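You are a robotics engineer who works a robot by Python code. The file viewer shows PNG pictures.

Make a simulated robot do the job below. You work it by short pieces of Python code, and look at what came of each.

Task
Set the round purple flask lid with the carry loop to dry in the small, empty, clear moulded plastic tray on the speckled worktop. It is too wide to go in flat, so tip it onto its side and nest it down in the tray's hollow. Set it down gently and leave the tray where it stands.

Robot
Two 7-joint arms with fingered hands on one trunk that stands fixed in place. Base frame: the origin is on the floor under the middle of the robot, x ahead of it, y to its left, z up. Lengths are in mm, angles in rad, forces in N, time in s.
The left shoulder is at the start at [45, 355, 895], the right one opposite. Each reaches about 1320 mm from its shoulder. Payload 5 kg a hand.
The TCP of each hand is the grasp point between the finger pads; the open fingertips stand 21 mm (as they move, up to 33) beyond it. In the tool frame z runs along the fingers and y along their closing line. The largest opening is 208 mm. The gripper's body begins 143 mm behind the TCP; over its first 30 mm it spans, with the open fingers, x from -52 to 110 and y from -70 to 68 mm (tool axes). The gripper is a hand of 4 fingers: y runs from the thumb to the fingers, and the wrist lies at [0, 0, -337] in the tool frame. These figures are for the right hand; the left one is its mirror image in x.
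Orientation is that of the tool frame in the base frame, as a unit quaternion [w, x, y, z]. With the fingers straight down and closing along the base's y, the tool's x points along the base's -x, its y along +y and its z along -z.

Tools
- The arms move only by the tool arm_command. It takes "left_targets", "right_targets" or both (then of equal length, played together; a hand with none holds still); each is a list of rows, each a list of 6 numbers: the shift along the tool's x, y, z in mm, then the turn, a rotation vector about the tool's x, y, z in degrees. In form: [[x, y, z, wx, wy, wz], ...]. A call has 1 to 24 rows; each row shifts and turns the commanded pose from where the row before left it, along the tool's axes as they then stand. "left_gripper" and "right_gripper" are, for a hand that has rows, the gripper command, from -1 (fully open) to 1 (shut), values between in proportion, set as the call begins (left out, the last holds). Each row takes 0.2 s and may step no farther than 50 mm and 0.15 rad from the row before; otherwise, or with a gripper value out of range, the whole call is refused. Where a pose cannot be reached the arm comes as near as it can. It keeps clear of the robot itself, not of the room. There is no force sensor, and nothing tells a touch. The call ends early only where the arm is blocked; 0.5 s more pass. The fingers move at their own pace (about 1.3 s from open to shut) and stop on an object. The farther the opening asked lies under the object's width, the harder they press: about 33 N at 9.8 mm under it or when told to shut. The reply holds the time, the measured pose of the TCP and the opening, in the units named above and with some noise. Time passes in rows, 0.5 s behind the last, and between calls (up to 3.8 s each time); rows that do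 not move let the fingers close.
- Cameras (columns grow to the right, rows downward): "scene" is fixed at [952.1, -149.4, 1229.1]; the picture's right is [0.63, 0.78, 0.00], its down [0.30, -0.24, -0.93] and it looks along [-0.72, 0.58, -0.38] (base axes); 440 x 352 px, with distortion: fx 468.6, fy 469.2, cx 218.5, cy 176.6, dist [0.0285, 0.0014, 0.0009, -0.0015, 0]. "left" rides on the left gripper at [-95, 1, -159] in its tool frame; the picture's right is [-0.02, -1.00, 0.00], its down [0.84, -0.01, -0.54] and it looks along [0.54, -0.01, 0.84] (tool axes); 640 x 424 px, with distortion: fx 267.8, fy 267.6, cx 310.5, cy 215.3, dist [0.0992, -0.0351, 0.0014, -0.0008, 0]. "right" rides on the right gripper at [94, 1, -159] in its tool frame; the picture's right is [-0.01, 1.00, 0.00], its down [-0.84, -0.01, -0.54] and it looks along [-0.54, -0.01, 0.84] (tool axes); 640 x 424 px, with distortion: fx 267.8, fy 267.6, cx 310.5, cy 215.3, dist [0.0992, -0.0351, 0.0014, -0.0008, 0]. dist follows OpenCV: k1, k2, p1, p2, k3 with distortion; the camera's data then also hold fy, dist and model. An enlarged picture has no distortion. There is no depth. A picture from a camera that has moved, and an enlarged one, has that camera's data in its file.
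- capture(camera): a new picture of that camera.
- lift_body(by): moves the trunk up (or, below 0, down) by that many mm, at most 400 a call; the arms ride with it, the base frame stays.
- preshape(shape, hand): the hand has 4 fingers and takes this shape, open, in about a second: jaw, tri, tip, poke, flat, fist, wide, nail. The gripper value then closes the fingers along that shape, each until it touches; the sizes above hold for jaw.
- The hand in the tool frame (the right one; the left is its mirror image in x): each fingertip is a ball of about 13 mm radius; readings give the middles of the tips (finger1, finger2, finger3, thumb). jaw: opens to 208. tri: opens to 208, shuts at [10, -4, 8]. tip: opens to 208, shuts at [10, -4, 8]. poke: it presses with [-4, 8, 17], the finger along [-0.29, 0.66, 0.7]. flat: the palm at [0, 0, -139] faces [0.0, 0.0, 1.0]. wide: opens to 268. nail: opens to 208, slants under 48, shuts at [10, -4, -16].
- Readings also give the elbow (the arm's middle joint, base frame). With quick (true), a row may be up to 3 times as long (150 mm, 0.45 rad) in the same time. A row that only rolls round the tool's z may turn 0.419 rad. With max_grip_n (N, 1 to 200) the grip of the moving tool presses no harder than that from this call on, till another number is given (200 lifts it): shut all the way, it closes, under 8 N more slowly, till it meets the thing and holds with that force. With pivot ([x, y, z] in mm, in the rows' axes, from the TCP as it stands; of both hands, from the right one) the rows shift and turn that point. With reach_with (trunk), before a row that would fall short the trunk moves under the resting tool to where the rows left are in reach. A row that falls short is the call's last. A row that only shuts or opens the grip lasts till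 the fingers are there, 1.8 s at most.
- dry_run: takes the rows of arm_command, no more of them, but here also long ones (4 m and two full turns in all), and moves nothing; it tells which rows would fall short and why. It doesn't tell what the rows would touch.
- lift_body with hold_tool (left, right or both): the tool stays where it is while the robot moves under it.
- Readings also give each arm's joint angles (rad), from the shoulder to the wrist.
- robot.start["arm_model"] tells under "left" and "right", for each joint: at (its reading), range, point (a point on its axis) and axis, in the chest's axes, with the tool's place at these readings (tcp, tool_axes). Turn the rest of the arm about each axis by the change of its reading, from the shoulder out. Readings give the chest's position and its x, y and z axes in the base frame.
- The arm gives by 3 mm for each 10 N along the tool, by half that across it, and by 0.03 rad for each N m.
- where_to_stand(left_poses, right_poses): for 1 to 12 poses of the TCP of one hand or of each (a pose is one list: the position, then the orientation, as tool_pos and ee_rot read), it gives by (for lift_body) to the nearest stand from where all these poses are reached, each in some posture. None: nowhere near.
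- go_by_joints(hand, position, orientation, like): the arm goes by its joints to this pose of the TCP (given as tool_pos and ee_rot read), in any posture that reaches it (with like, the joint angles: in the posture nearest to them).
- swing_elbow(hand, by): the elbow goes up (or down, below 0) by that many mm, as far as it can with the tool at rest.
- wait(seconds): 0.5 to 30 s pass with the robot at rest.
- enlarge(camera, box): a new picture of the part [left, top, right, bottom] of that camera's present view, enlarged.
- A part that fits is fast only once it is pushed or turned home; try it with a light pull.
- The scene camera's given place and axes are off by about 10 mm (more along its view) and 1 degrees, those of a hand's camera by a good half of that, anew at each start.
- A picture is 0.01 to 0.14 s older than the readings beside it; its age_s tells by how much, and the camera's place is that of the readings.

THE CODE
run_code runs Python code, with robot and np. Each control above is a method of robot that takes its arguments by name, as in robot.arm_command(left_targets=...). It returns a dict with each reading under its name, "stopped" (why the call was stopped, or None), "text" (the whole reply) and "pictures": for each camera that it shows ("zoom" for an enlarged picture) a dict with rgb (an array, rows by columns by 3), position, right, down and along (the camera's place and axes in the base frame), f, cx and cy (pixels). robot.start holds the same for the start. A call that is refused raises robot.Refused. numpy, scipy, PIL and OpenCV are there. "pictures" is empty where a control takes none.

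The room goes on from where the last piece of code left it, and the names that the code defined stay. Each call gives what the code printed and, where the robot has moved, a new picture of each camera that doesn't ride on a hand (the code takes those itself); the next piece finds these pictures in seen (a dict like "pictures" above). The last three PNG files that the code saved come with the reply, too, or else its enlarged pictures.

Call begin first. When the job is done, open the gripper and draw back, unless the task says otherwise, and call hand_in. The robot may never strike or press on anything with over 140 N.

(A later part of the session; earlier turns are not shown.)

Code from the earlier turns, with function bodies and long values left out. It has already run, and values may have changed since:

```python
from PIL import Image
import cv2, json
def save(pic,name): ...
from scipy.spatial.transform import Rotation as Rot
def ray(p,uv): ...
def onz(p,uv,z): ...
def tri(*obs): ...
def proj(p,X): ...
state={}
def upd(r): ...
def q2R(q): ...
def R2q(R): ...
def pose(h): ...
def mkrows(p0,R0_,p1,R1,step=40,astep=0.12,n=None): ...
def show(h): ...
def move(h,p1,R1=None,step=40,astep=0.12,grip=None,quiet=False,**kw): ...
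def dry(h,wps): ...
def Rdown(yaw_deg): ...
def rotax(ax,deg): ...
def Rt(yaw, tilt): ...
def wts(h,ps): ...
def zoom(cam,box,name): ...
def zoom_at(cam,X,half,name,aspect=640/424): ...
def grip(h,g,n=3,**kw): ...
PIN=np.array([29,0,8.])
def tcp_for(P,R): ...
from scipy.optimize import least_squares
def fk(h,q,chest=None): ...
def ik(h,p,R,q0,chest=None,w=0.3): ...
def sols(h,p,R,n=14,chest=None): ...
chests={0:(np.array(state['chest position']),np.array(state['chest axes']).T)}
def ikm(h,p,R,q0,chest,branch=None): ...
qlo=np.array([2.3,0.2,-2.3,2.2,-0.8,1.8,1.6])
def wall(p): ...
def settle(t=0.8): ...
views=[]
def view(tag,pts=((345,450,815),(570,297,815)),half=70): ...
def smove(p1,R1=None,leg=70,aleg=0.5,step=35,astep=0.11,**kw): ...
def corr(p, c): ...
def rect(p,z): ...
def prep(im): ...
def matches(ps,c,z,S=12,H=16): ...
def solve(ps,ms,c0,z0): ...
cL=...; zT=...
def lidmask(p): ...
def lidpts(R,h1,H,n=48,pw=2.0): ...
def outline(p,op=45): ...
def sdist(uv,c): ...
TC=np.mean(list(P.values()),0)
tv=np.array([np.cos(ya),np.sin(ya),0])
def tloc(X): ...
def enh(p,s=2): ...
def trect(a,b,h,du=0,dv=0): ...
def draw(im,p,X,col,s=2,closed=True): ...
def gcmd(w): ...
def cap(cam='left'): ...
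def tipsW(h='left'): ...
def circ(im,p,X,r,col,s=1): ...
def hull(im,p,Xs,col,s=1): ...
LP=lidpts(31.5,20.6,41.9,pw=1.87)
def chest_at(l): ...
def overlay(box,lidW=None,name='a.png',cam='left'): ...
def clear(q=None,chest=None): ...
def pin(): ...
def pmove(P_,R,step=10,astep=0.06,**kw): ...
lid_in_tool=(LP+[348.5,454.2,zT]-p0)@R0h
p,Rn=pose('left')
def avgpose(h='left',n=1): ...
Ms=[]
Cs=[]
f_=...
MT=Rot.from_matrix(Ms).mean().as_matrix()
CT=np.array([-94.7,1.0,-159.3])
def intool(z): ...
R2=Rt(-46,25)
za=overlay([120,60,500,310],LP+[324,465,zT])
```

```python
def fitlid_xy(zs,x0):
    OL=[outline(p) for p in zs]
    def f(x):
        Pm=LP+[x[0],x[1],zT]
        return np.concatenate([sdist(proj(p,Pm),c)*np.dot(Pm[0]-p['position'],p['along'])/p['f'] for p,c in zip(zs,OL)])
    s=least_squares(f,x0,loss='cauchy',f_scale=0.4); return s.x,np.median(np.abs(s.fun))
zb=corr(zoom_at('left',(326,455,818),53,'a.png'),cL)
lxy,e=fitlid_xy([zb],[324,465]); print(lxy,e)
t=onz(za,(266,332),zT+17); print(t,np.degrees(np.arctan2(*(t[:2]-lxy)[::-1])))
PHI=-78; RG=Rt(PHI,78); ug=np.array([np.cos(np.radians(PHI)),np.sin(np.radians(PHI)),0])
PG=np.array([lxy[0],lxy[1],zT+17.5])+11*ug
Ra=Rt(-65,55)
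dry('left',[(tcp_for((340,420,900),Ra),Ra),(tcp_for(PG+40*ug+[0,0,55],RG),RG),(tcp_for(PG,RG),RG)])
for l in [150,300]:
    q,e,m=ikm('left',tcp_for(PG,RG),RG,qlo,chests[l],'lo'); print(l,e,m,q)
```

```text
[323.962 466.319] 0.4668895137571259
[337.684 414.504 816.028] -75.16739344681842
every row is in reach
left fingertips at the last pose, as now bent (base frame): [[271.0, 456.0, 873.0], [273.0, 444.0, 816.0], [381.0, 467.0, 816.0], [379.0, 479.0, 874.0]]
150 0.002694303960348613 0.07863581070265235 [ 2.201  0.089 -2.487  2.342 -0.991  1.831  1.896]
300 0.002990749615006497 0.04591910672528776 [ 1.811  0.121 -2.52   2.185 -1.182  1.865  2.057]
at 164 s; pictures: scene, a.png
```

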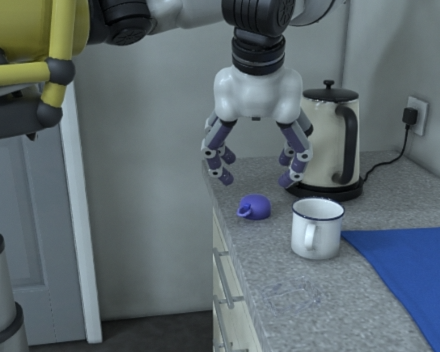

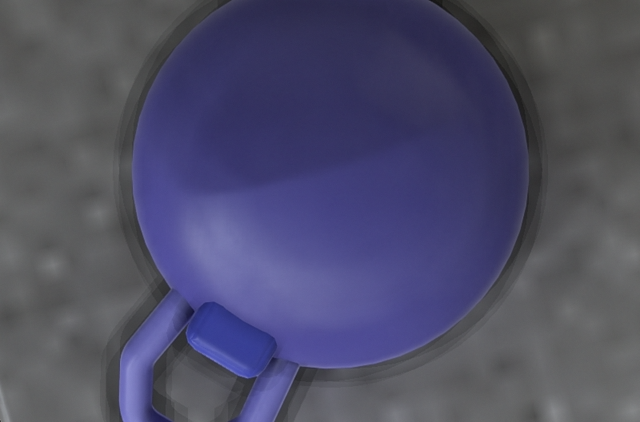

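```python
PHI=-76; RG=Rt(PHI,78); ug=np.array([np.cos(np.radians(PHI)),np.sin(np.radians(PHI)),0])
PG=np.array([lxy[0],lxy[1],zT+17.5])+11*ug
pmove((336,425,900),Ra,step=20,astep=0.09,grip=gcmd(82))
pmove(PG+30*ug+[0,0,65],RG,step=20,astep=0.09)
pmove(PG+25*ug+[0,0,25],RG,step=12)
zc=overlay([120,110,500,360],LP+[lxy[0],lxy[1],zT])
save(cap(),'left.png')
```

```text
pin [336.819 424.534 898.485] roterr deg [0.122 0.278 0.299] w 80.7 clear 271 q [2.026, 0.532, -2.217, 2.307, -1.105, 1.883, 2.011] None
pin [333.683 426.627 882.083] roterr deg [-0.431 -0.104 -0.252] w 80.7 clear 314 q [1.932, 0.131, -2.431, 2.201, -1.049, 1.923, 2.021] None
pin [332.201 432.838 842.49 ] roterr deg [ 0.105 -0.316  0.24 ] w 80.7 clear 305 q [1.861, 0.112, -2.473, 2.168, -1.1, 1.897, 2.033] None
at 170 s; pictures: scene, a.png, left.png
```

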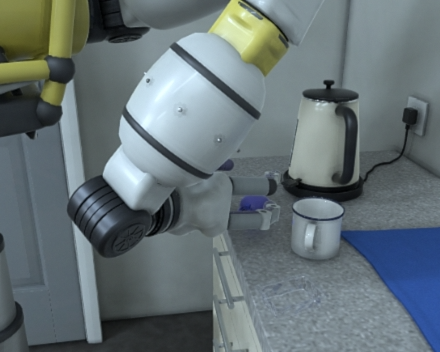

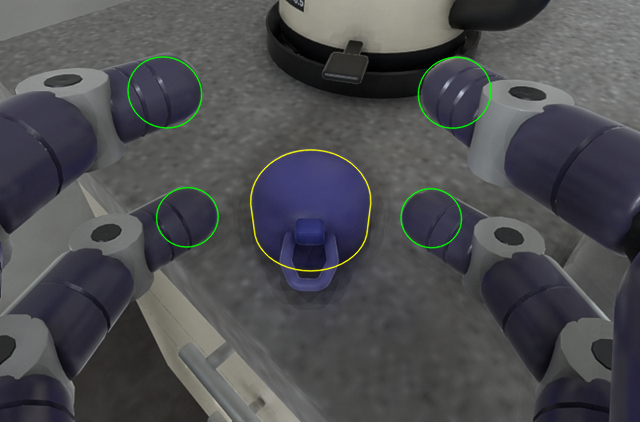

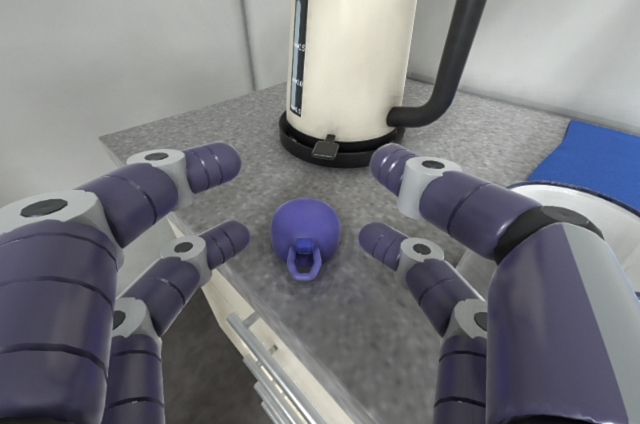

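```python
pmove(PG+[0,0,6],RG,step=7)
zc=overlay([190,150,430,310],LP+[lxy[0],lxy[1],zT])
z=zoom('scene',[190,150,320,254],'b.png')
```

```text
pin [326.765 455.793 821.919] roterr deg [ 0.204 -0.084 -0.057] w 80.7 clear 296 q [1.836, 0.134, -2.513, 2.182, -1.152, 1.868, 2.046] None
at 172 s; pictures: scene, a.png, b.png
```

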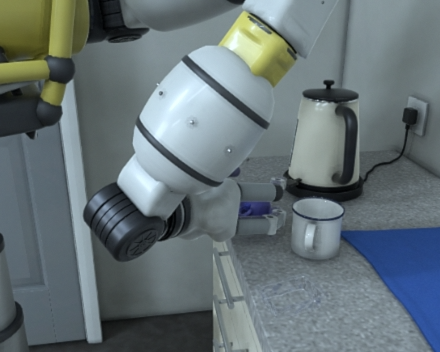

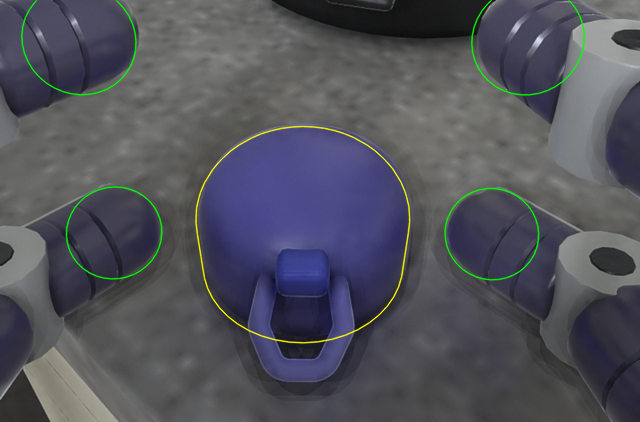

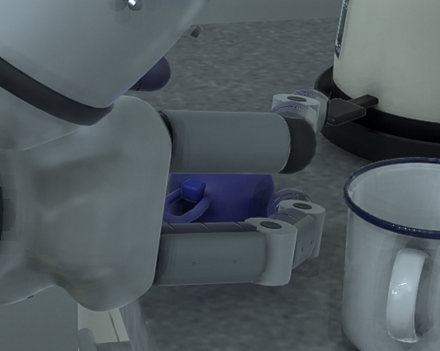

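```python
def rel(d,n=2,h='left',**kw):
    p,R=pose(h); row=[float(a) for a in (R.T@np.array(d,float))/n]+[0,0,0]
    r=upd(robot.arm_command(**{h+'_targets':[row]*n},**kw)); avgpose(h)
    if h=='left': print('pin',pin(),'w',state['left_width'],r['stopped'])
    return r
rel(np.array([0,0,-5.0])+0.5*ug,3)
grip('left',gcmd(68),2)
zpre=overlay([190,150,430,310],LP+[lxy[0],lxy[1],zT],'b.png')
grip('left',gcmd(48),5,max_grip_n=14); avgpose(); print(state['left_fingertips'],pin())
zg=overlay([190,150,430,310],LP+[lxy[0],lxy[1],zT])
print(fitlid_xy([zpre],lxy),fitlid_xy([zg],lxy))
```

```text
pin [326.642 454.36  816.548] w 80.7 None
w 69.2 [[-28.7, 46.6, 8.9], [29.2, 46.3, 8.1], [28.9, -47.0, 8.7], [-29.9, -46.6, 8.3]] None
w 48.2 [[-29.1, 36.5, 8.4], [29.3, 38.4, 9.4], [28.3, -39.7, 9.8], [-30.2, -36.9, 8.5]] None
[[-29.1, 36.5, 8.4], [29.3, 38.4, 9.4], [28.3, -39.7, 9.8], [-30.2, -36.9, 8.5]] [326.713 454.253 816.462]
(array([323.766, 467.371]), np.float64(0.4749353525161021)) (array([324.245, 467.819]), np.float64(4.502554500750692))
at 177 s; pictures: scene, b.png, a.png
```

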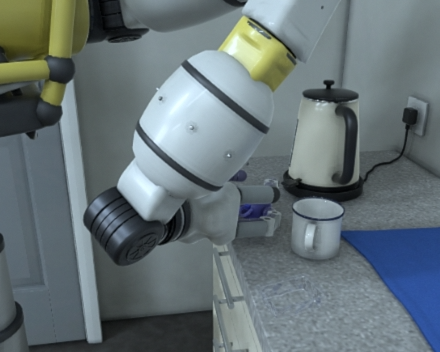

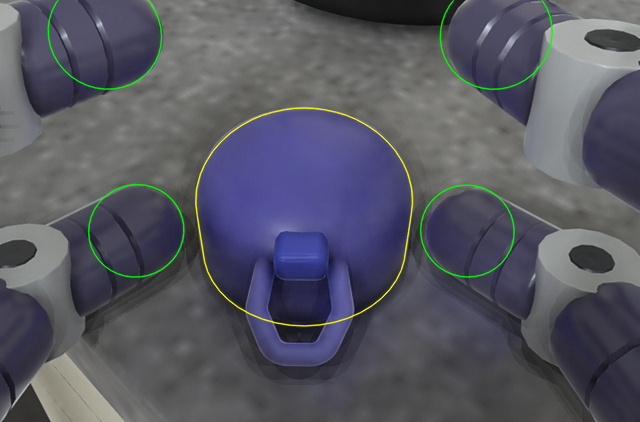

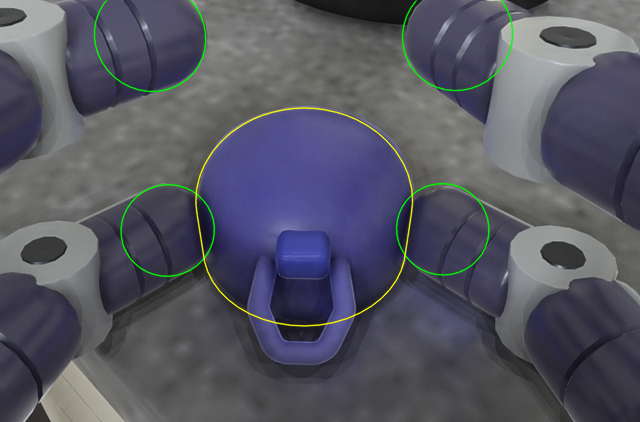

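```python
pG,RGm=pose('left')
lidC=np.array([324.3,467.8,zT])
Rl_t=RGm.T@rotax([0,0,1],-75.5); cl_t=RGm.T@(lidC-pG)   # lid frame in the tool: x = loop, z = dome
print(cl_t,Rl_t)
def lidW(): 
    p,R=pose('left'); return p+(LP@Rl_t.T+cl_t)@R.T
def inhand(name='a.png',box=[190,150,430,310]):
    z=intool(zoom('left',box,name)); im=np.asarray(z['rgb']).astype(np.uint8).copy()
    for X in state['left_fingertips']: circ(im,z,np.array(X),13,(0,255,0))
    hull(im,z,LP@Rl_t.T+cl_t,(255,255,0)); Image.fromarray(im).save(name); return z
zi0=inhand('b.png')
rel([0,0,20],5)
zi1=inhand('a.png'); print(state['left_fingertips'])
```

```text
[43.205 -0.889 25.05 ] [[ 0.208 -0.002 -0.978]
 [-0.011 -1.    -0.001]
 [-0.978  0.011 -0.208]]
pin [327.586 454.839 836.026] w 48.5 None
[[-29.1, 36.5, 8.4], [29.3, 38.4, 9.4], [28.8, -38.5, 8.4], [-30.2, -36.9, 8.5]]
at 179 s; pictures: scene, b.png, a.png
```

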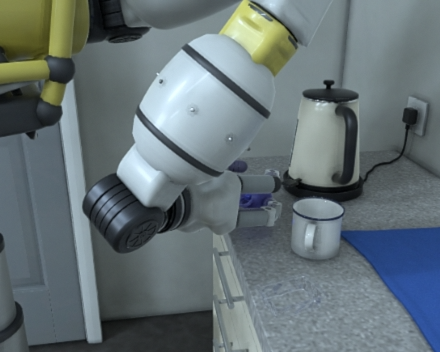

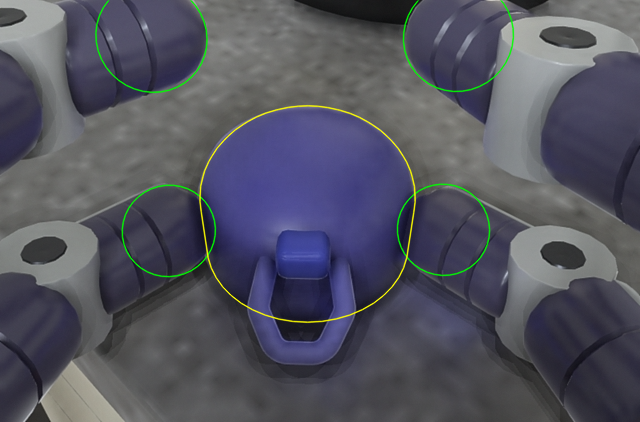

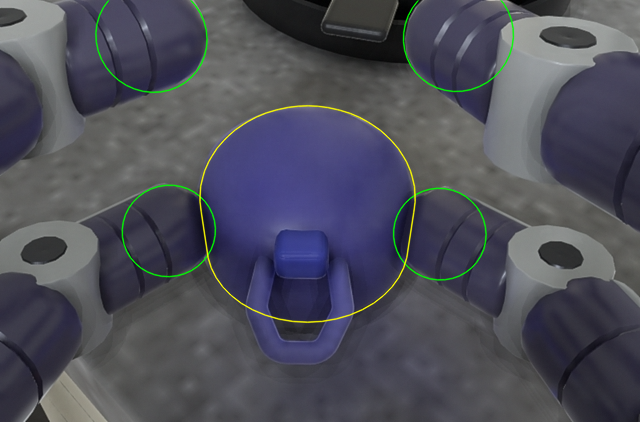

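```python
wps=[((335,445,925),Rt(-76,72)),((410,405,945),Rt(-76,50)),((480,365,948),Rt(-80,25)),((540,335,948),Rt(-90,0)),((570,320,945),Rt(-140,-10)),((572,305,930),Rt(-196,-12))]
dry('left',[(tcp_for(p_,R_),R_) for p_,R_ in wps])
for p_,R_ in wps[:3]:
    r=pmove(p_,R_,step=20,astep=0.08)
    if r['stopped'] or clear()[0]<140: break
zi=inhand('a.png')
```

```text
every row is in reach
left fingertips at the last pose, as now bent (base frame): [[636.0, 324.0, 919.0], [582.0, 342.0, 930.0], [561.0, 267.0, 930.0], [617.0, 253.0, 919.0]]
pin [333.133 445.056 926.458] roterr deg [-0.157  0.249  0.025] w 48.5 clear 319 q [2.068, 0.248, -2.384, 2.307, -1.065, 1.909, 1.962] None
pin [412.431 404.185 944.012] roterr deg [ 0.055 -0.073  0.188] w 47.9 clear 312 q [2.199, 0.463, -2.246, 2.253, -1.155, 1.833, 1.726] None
pin [478.225 364.916 948.711] roterr deg [ 0.274 -0.067 -0.249] w 47.9 clear 287 q [2.246, 0.721, -2.136, 2.232, -1.257, 1.656, 1.487] None
at 186 s; pictures: scene, a.png
```

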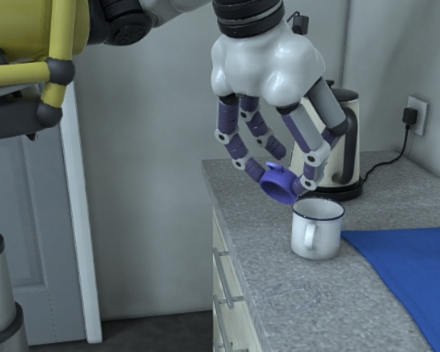

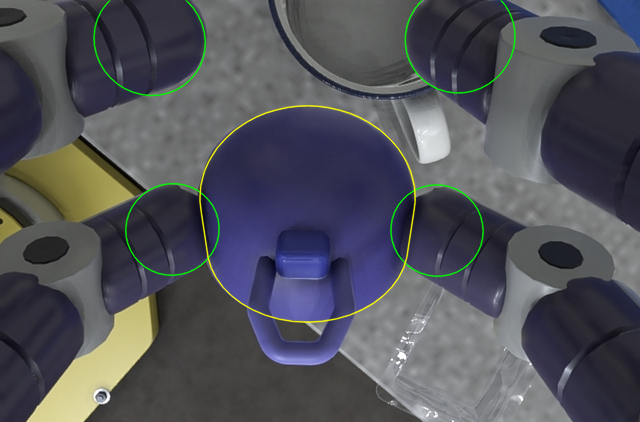

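```python
for p_,R_ in wps[3:]:
    r=pmove(p_,R_,step=20,astep=0.10)
    if r['stopped'] or clear()[0]<140: break
zi=inhand('a.png'); print(state['left_fingertips'])
save(cap(),'left.png')
z=zoom('scene',[230,170,400,306],'b.png')
```

```text
pin [542.205 336.848 947.103] roterr deg [-0.054  0.236  0.025] w 47.9 clear 247 q [2.171, 0.977, -2.047, 2.149, -1.276, 1.426, 1.068] None
pin [568.436 318.406 945.306] roterr deg [-0.166  0.072  0.157] w 47.9 clear 227 q [2.002, 0.908, -1.932, 1.918, -1.155, 1.461, 0.059] None
pin [572.31  304.789 930.454] roterr deg [-0.132 -0.014 -0.03 ] w 47.9 clear 229 q [1.916, 0.723, -1.871, 1.831, -1.196, 1.593, -0.803] None
[[-28.5, 36.9, 7.9], [29.1, 37.7, 7.8], [29.1, -38.4, 8.4], [-29.7, -37.4, 8.7]]
at 194 s; pictures: scene, a.png, left.png, b.png
```

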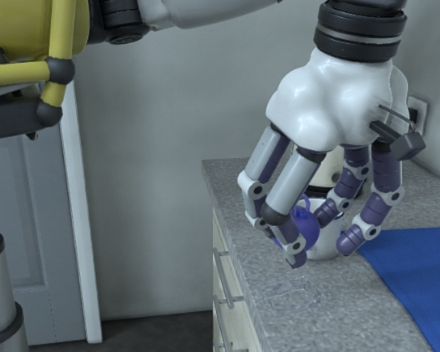

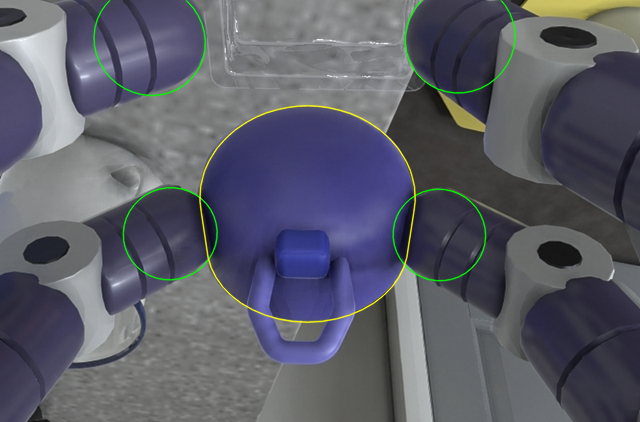

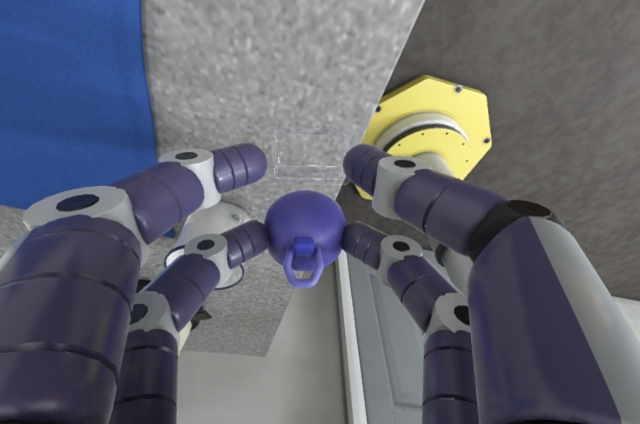

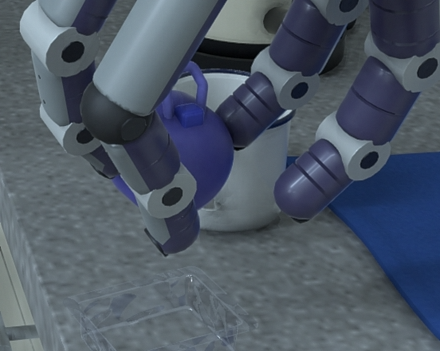

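```python
show('right')
RV=Rt(-106,45); PV=np.array([TC[0],TC[1],0])-185*tv+[0,0,860]
dry('right',[((560,-200,1150),Rt(-115,20)),((510,20,920),RV),(PV,RV)])
```

```text
right p [ 601.5 -381.1 1359.5] x [-0.774 -0.633 -0.003] y [-0.633  0.774  0.001] z [ 0.001  0.003 -1.   ] w 207.8 
  q [2.391, 0.74, -1.721, 1.487, -0.976, 2.011, 1.724] elbow [298.2, -671.9, 1477.3] chest [-0.7, -1.1, 1187.4] t 194.3
every row is in reach
right fingertips at the last pose, as now bent (base frame): [[403.0, 141.0, 834.0], [414.0, 180.0, 875.0], [639.0, 116.0, 875.0], [628.0, 76.0, 834.0]]
at 194 s; pictures: scene
```

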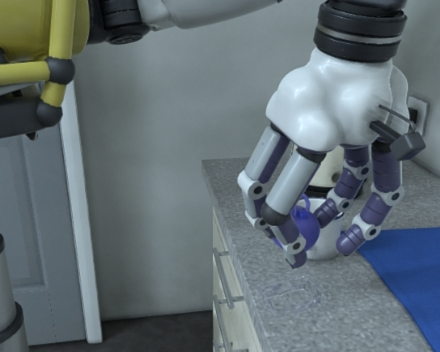

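```python
for p_,R_ in [((560,-200,1150),Rt(-115,20)),((510,20,920),RV),(PV,RV)]:
    r=move('right',p_,R_,step=35,astep=0.1)
    if r['stopped']: break
avgpose(); print(pin())
RP=cap('right'); save(RP,'right.png')
zr=zoom_at('right',(572,301,865),110,'a.png')
```

```text
right p [ 557.  -197.5 1152.2] x [-0.399 -0.851 -0.343] y [-0.905  0.425 -0.001] z [ 0.146  0.31  -0.939] w 207.8 
  q [2.241, 0.874, -1.745, 2.07, -1.056, 1.323, 1.625] elbow [302.9, -722.8, 1401.4] chest [-0.7, -1.0, 1187.6] t 197.3
right p [510.1  17.6 919.7] x [-0.192 -0.68  -0.708] y [-0.963  0.269  0.004] z [ 0.188  0.682 -0.707] w 207.8 
  q [1.794, 0.733, -1.888, 2.342, -1.925, 0.599, 2.075] elbow [417.0, -672.7, 1267.4] chest [0.2, -0.6, 1190.5] t 199.8
right p [522.4 123.2 860.7] x [-0.197 -0.684 -0.702] y [-0.96   0.279 -0.002] z [ 0.197  0.674 -0.712] w 207.8 
  q [1.649, 0.485, -1.852, 2.203, -2.162, 0.663, 2.29] elbow [485.6, -559.2, 1210.1] chest [1.3, 0.5, 1187.7] t 201.2
[571.943 304.775 930.404]
at 202 s; pictures: scene, right.png, a.png
```

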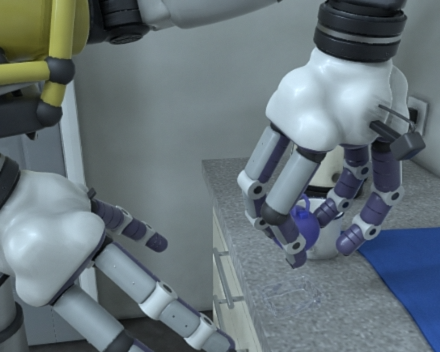

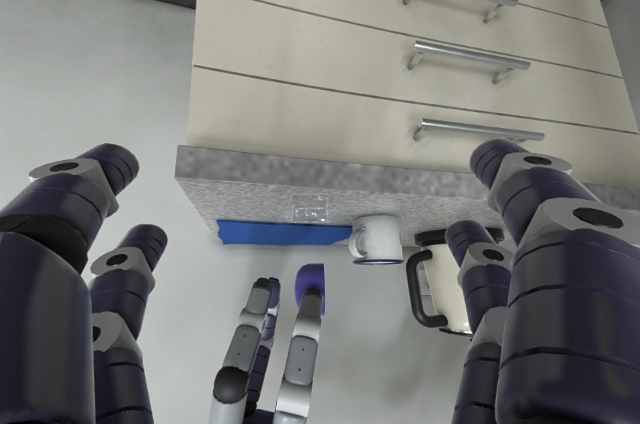

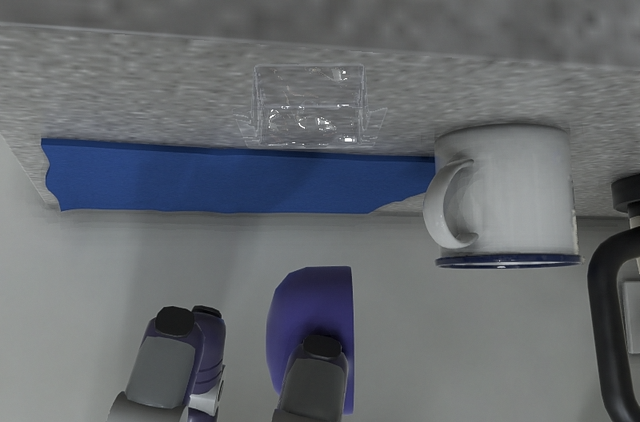

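```python
ya=np.radians(73.9); tv=np.array([np.cos(ya),np.sin(ya),0]); tu=np.array([np.sin(ya),-np.cos(ya),0])
cl_t2=cl_t+[0,0.6,0]
def lidstate():
    p,R=pose('left'); ax=R@Rl_t[:,2]; c=p+R@cl_t2+21*ax
    W=p+(LP@Rl_t.T+cl_t2)@R.T
    print('lid mid (u,v,h)',tloc(c),'axis (u,v,z)',np.array([ax@tu,ax@tv,ax[2]]),'bottom h %.1f'%(W[:,2].min()-zT),'\n tips',[tloc(X).round(1).tolist() for X in tipsW()]); return c
lidstate()
RP_=Rt(163.9,-12)
def pin_for(h,du=0,dv=0):
    c=np.array([TC[0],TC[1],zT+31.5+h])+du*tu+dv*tv
    p=c-RP_@(cl_t2+21*Rl_t[:,2]); return p+RP_@PIN
pmove(pin_for(36),RP_,step=10); lidstate()
def side(name='a.png',X=(572,301,835),half=53):
    z=zoom_at('right',X,half,name); im=np.asarray(z['rgb']).astype(np.uint8)[::-1,::-1]
    Image.fromarray(cv2.resize(im,None,fx=1.6,fy=1.6,interpolation=cv2.INTER_CUBIC)).save(name); return z
def topv(name='b.png',box=[215,125,395,245]):
    z=corr(zoom('left',box,name),cL); im=enh(z)
    draw(im,z,trect(32.75,44.7,24.4),(255,255,0)); draw(im,z,trect(24,35.5,1),(0,255,0)); Image.fromarray(im).save(name); return z
zs1=side(half=62); zt_1=topv()
```

```text
lid mid (u,v,h) [  2.381   3.068 117.644] axis (u,v,z) [ 1.     0.002 -0.   ] bottom h 86.1 
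 tips [[55.0, 40.4, 119.6], [-1.3, 41.0, 131.7], [-1.3, -35.1, 130.9], [56.2, -33.9, 118.4]]
pin [568.522 303.17  881.401] roterr deg [-0.118  0.024 -0.151] w 47.9 clear 215 q [1.857, 0.724, -1.892, 1.852, -1.253, 1.539, -0.787] None
lid mid (u,v,h) [-0.471  0.579 68.638] axis (u,v,z) [ 1.     0.002 -0.001] bottom h 37.1 
 tips [[52.2, 37.9, 70.6], [-4.2, 38.5, 82.7], [-4.1, -37.6, 81.9], [53.3, -36.4, 69.4]]
at 204 s; pictures: scene, a.png, b.png
```

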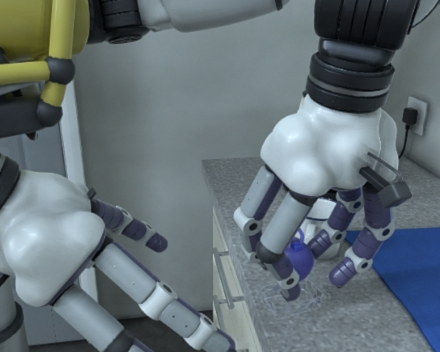

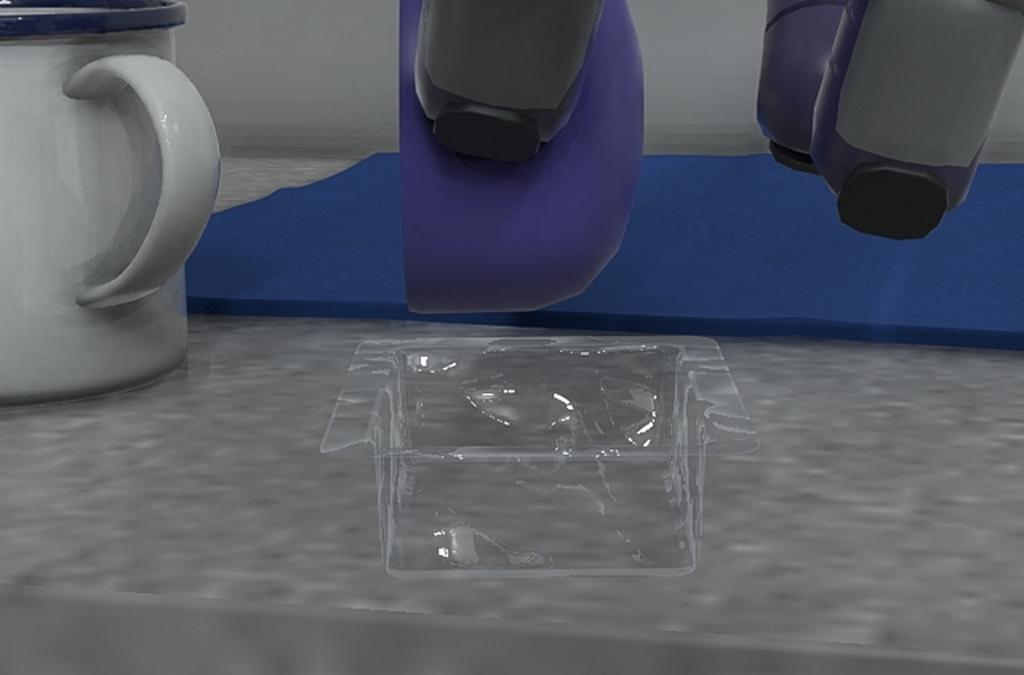

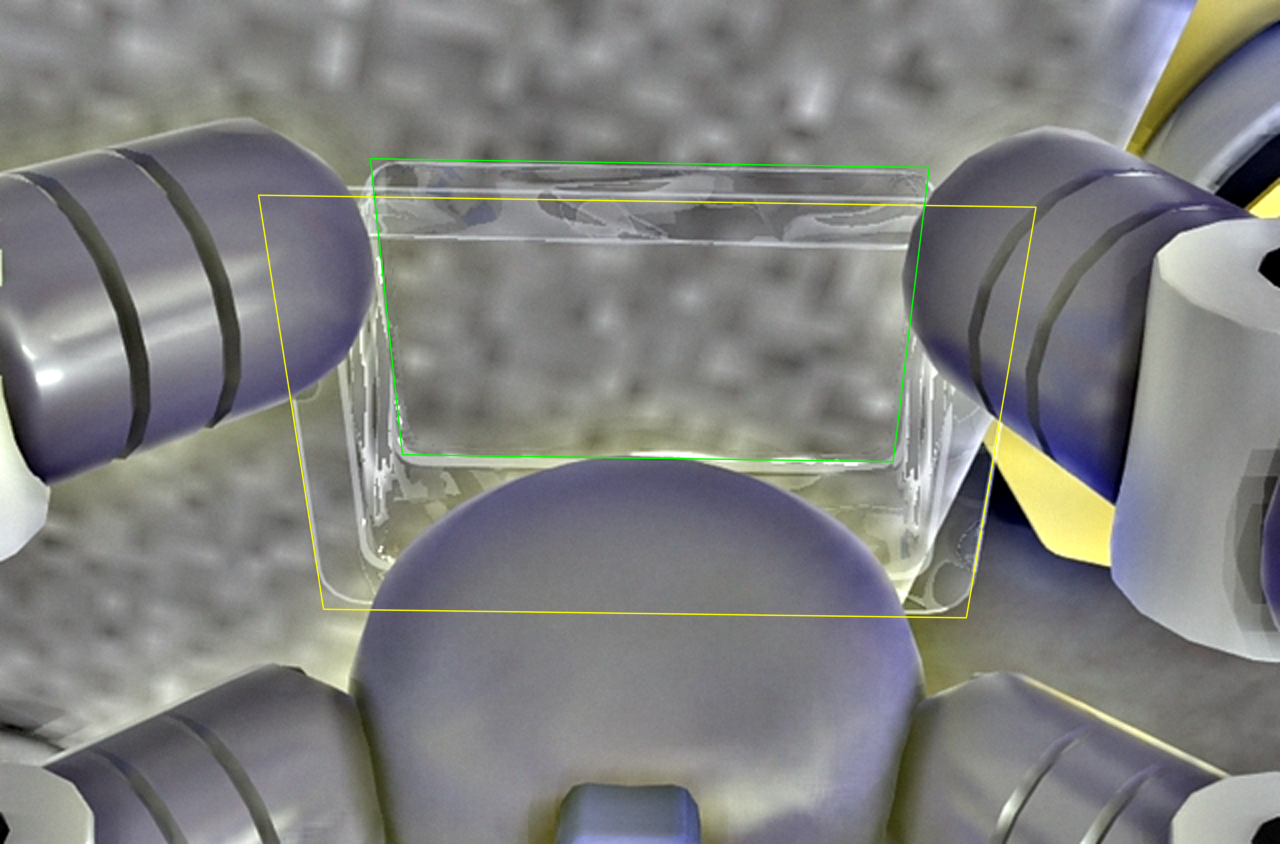

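```python
def sidept(z,uv,v):
    u=639-((uv[0]+0.5)/1.6-0.5); w=z['rgb'].shape[0]-1-((uv[1]+0.5)/1.6-0.5)
    o,d=ray(z,(u,w)); t=(v-(o-TC)@tv)/(d@tv); return tloc(o+d*t)
for nm,uv,v in [('flange near L',(320,452),-41),('flange near R',(761,447),-41),('flange far L',(355,340),41),('flange far R',(717,337),41),('floor near L',(386,574),-34),('floor near R',(696,572),-34),
                ('lid rim bottom',(408,311),-5),('lid skirt bottom',(480,312),-8),('dome top',(644,110),0),('nail',(490,161),-44),('idle nail',(895,239),-44)]:
    print(nm,sidept(zs1,uv,v))
```

```text
flange near L [-28.546 -41.     26.168]
flange near R [ 37.635 -41.     26.35 ]
flange far L [-28.863  41.     27.206]
flange far R [38.526 41.    27.208]
floor near L [-19.482 -34.      4.838]
floor near R [ 28.654 -34.      4.704]
lid rim bottom [-16.69   -5.     40.976]
lid skirt bottom [-4.812 -8.    41.26 ]
dome top [22.279  0.    73.138]
nail [ -2.565 -44.     69.973]
idle nail [ 56.34  -44.     58.147]
at 204 s; pictures: none, as the robot has not moved
```

```python
rel(3.0*tu-0.5*tv+[0,0,-8],3); lidstate()
rel([0,0,-19],6); lidstate()
zs2=side(half=53); zt_2=topv(box=[215,150,395,270])
```

```text
pin [570.075 301.132 871.723] w 47.9 None
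lid mid (u,v,h) [ 1.6   -0.944 58.964] axis (u,v,z) [1.    0.002 0.   ] bottom h 27.5 
 tips [[54.2, 36.4, 61.0], [-2.1, 37.0, 73.0], [-2.1, -39.1, 72.2], [55.4, -37.9, 59.7]]
pin [571.214 300.717 852.814] w 47.9 None
lid mid (u,v,h) [ 2.802 -1.038 40.053] axis (u,v,z) [ 1.     0.001 -0.   ] bottom h 8.6 
 tips [[55.4, 36.3, 42.0], [-0.9, 36.9, 54.1], [-0.9, -39.2, 53.3], [56.6, -38.0, 40.8]]
at 208 s; pictures: scene, a.png, b.png
```

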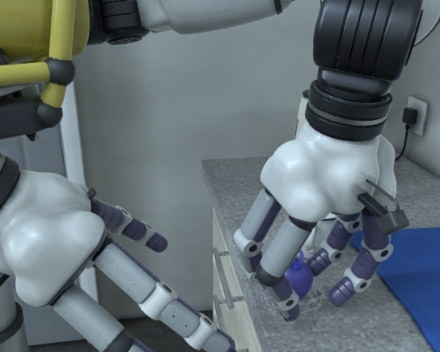

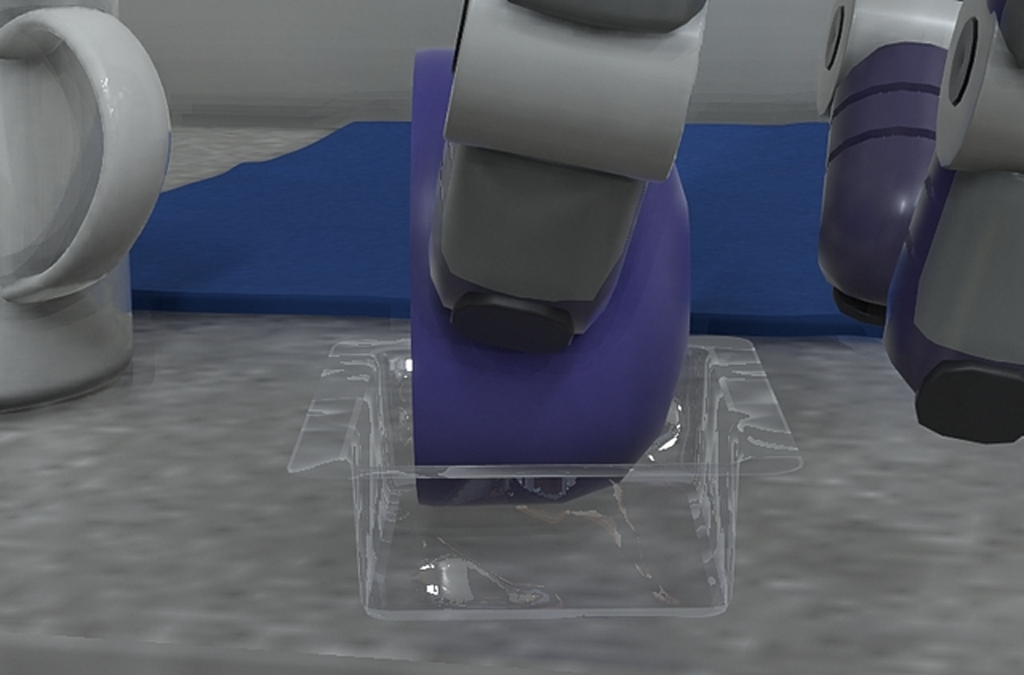

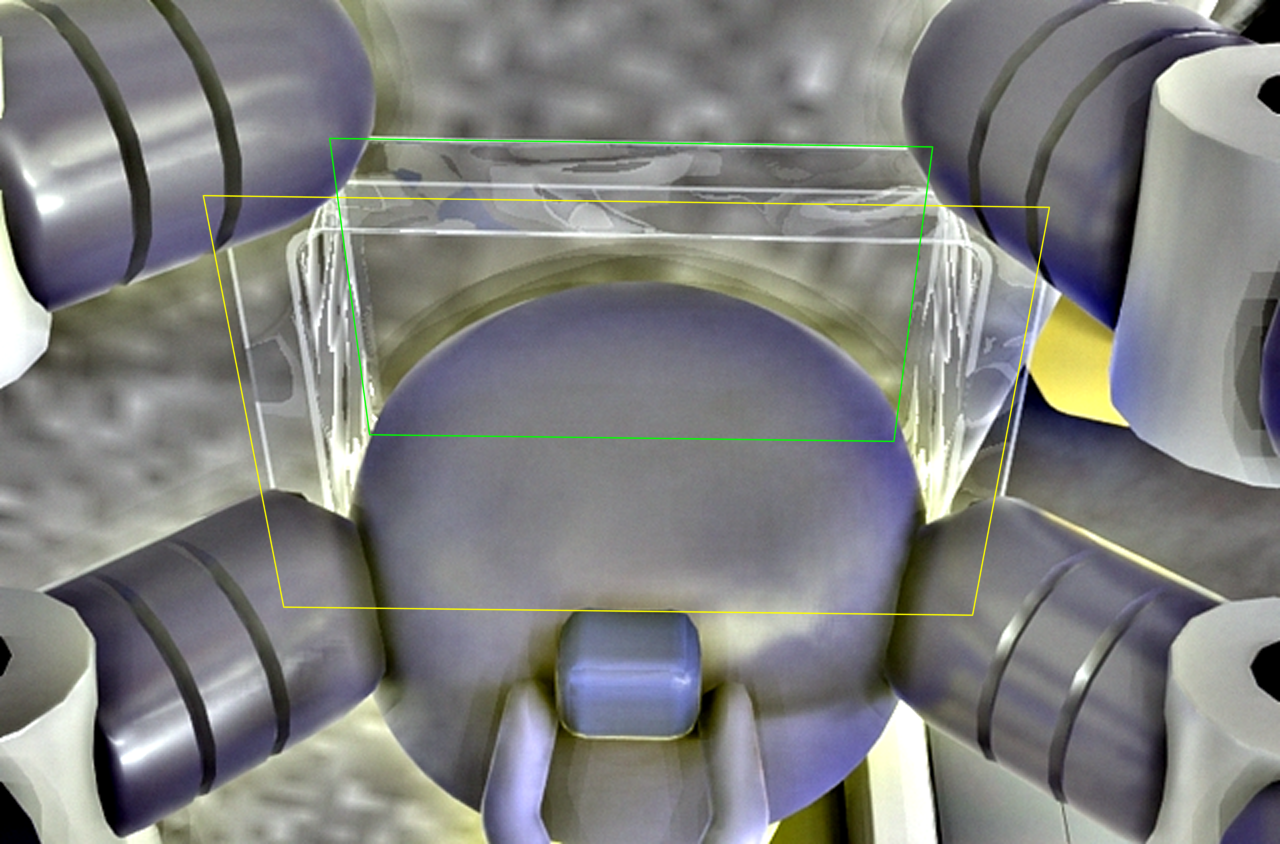

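```python
for nm,uv,v in [('flange near L',(288,471),-41),('flange near R',(803,466),-41),('floor near',(546,617),-35.5),('lid bottom',(470,504),-9),('lid top',(432,49),9),('nail',(520,352),-44)]:
    print(nm,sidept(zs2,uv,v))
def lidtop(z):
    m=lidmask(z)[::-1,::-1]; col=m[:,262:276].sum(1)>7; ys=np.where(col)[0]; return ys.min(),ys.max()
print(lidtop(zs2))
BOXS=None
rel([0,0,-4],4); lidstate(); zs3=side(half=53); print(lidtop(zs3),zs3['cx'],zs3['cy'],zs2['cx'],zs2['cy'],zs3['f'])
```

```text
flange near L [-28.494 -41.     26.242]
flange near R [ 37.516 -41.     26.313]
floor near [  4.505 -35.5     4.714]
lid bottom [-5.822 -9.    13.27 ]
lid top [-10.768   9.     75.716]
nail [  1.328 -44.     42.131]
(np.int64(30), np.int64(290))
pin [572.731 301.064 848.448] w 47.9 None
lid mid (u,v,h) [ 4.186 -0.279 35.693] axis (u,v,z) [1.    0.002 0.001] bottom h 4.2 
 tips [[56.8, 37.0, 37.7], [0.5, 37.7, 49.7], [0.5, -38.4, 49.0], [58.0, -37.3, 36.5]]
(np.int64(48), np.int64(312)) 304.7 165.1 304.7 165.1 1618.2
at 210 s; pictures: scene, a.png
```

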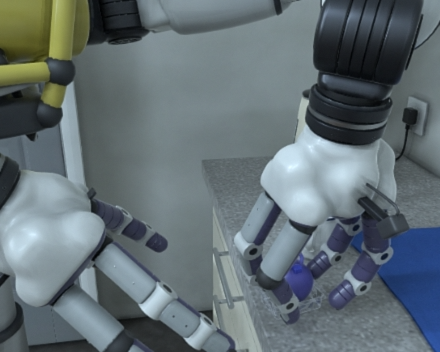

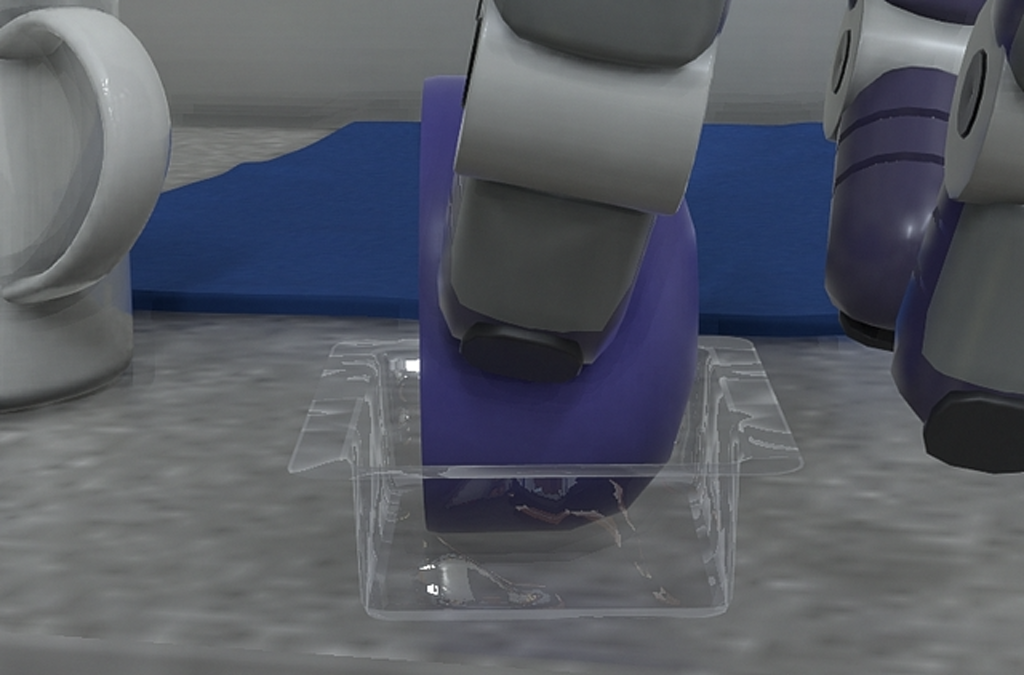

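```python
rel(-1.0*tu+[0,0,-1.5],3); lidstate(); zs4=side('b.png',half=53); print(lidtop(zs4))
rel([0,0,-1.5],3); lidstate(); zs5=side('a.png',half=53); print(lidtop(zs5))
zi5=inhand('c.png')
```

```text
pin [572.184 302.135 847.376] w 47.9 None
lid mid (u,v,h) [ 3.315  0.6   34.608] axis (u,v,z) [ 1.     0.002 -0.002] bottom h 3.1 
 tips [[55.9, 37.9, 36.5], [-0.4, 38.6, 48.7], [-0.3, -37.5, 47.9], [57.1, -36.4, 35.3]]
(np.int64(53), np.int64(312))
pin [571.741 302.436 847.167] w 48.0 None
lid mid (u,v,h) [ 2.791  0.775 34.395] axis (u,v,z) [ 1.     0.002 -0.003] bottom h 2.9 
 tips [[55.4, 38.1, 36.2], [-0.9, 38.7, 48.5], [-0.8, -37.4, 47.6], [56.6, -36.2, 35.0]]
(np.int64(53), np.int64(317))
at 212 s; pictures: scene, b.png, a.png, c.png
```

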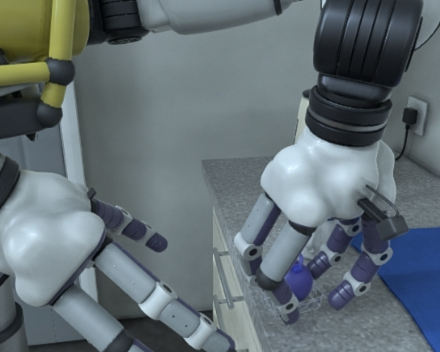

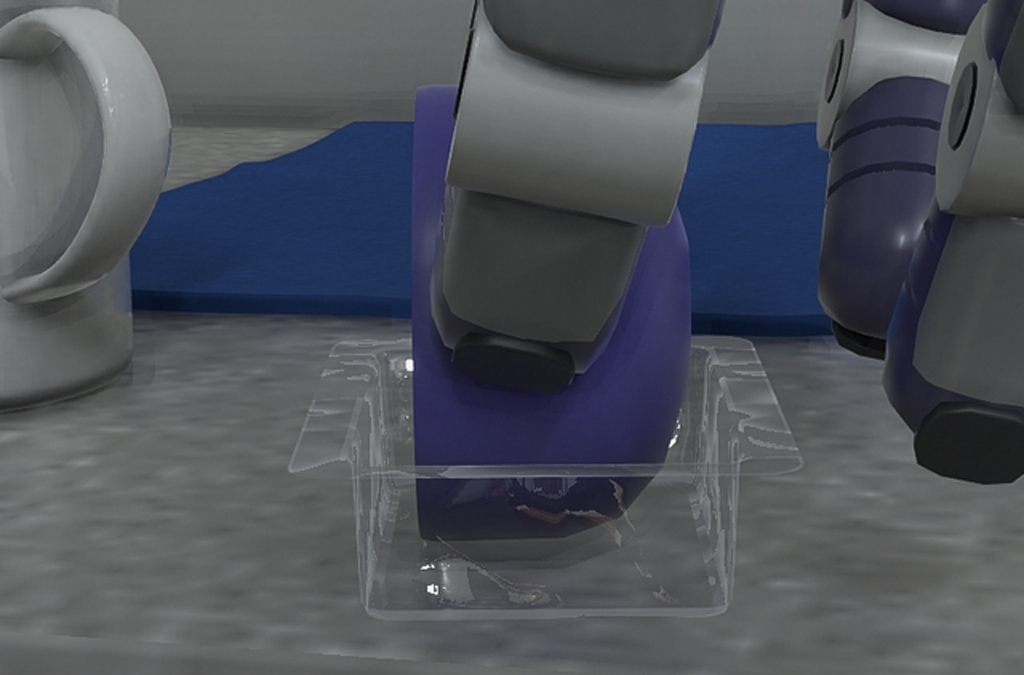

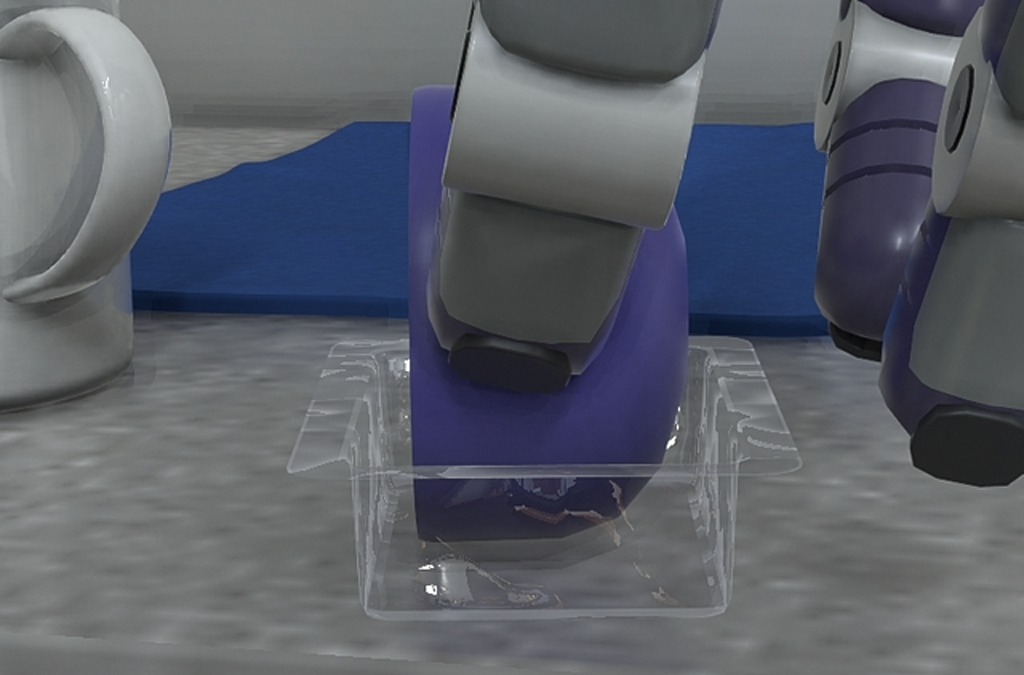

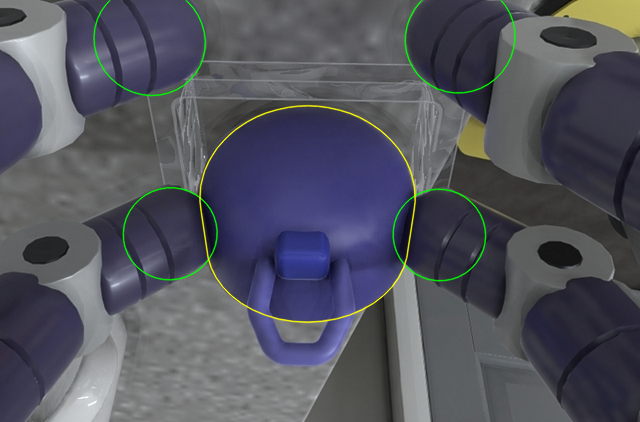

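```python
rel([0,0,-1.2],3); lidstate(); zs6=side('b.png',half=53); print(lidtop(zs6))
```

```text
pin [570.559 301.542 847.381] w 48.0 None
lid mid (u,v,h) [ 1.871 -0.408 34.601] axis (u,v,z) [ 1.     0.002 -0.006] bottom h 3.1 
 tips [[54.5, 36.9, 36.3], [-1.8, 37.5, 48.7], [-1.7, -38.6, 47.8], [55.7, -37.4, 35.0]]
(np.int64(54), np.int64(316))
at 214 s; pictures: scene, b.png
```

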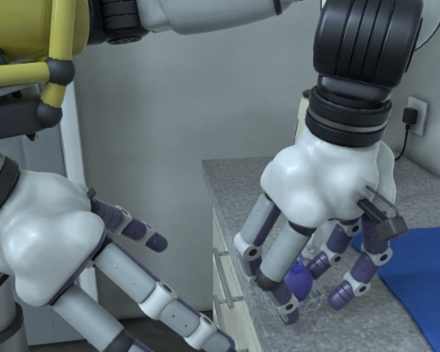

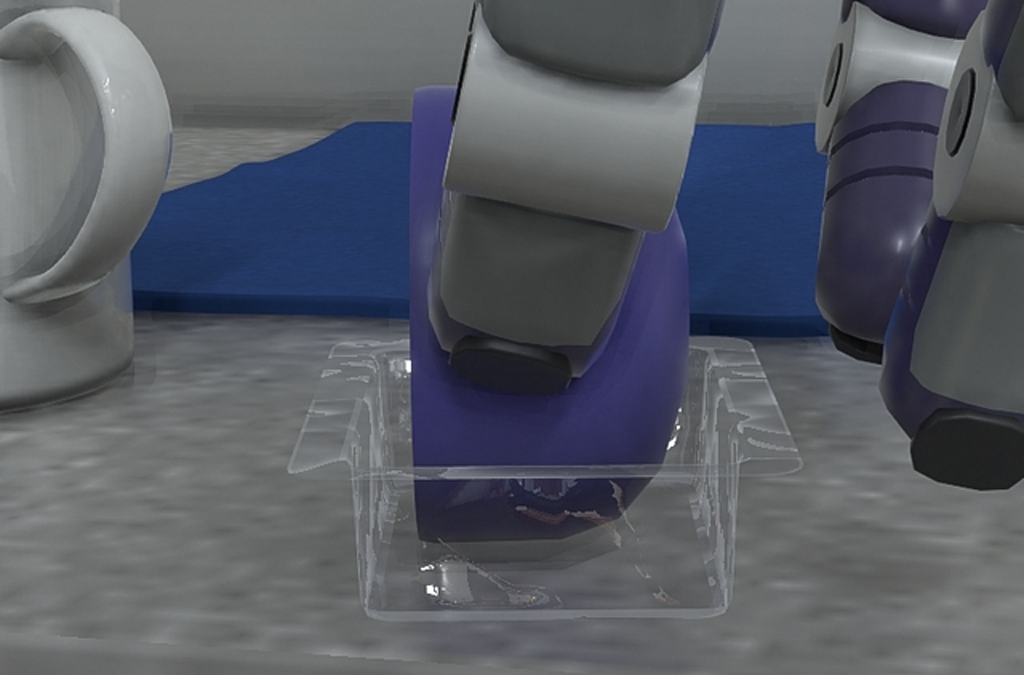

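```python
rel([0,0,2.0],3); zs7=side('b.png',half=53); print(lidtop(zs7))
for w in [54,60,66]:
    grip('left',gcmd(w),3); print(lidtop(side('b.png',half=53)))
grip('left',gcmd(80),3); settle(1.0)
zs8=side('a.png',half=53); print(lidtop(zs8)); zi8=inhand('c.png')
```

```text
pin [570.565 301.534 847.522] w 48.0 None
(np.int64(54), np.int64(316))
w 53.0 [[-28.8, 39.8, 8.0], [29.1, 37.7, 7.8], [29.1, -38.4, 8.4], [-29.7, -40.3, 9.5]] None
(np.int64(53), np.int64(315))
w 58.3 [[-29.0, 43.1, 8.9], [29.2, 37.6, 7.5], [28.5, -38.5, 7.2], [-30.2, -43.8, 9.8]] None
(np.int64(53), np.int64(316))
w 63.0 [[-29.2, 46.2, 8.9], [28.9, 38.7, 6.3], [28.9, -39.6, 7.4], [-29.5, -45.4, 8.8]] None
(np.int64(53), np.int64(314))
w 79.0 [[-29.0, 51.9, 9.5], [28.6, 51.5, 8.0], [27.7, -51.4, 8.5], [-30.3, -53.5, 9.6]] None
(np.int64(76), np.int64(290))
at 221 s; pictures: scene, b.png, a.png, c.png
```

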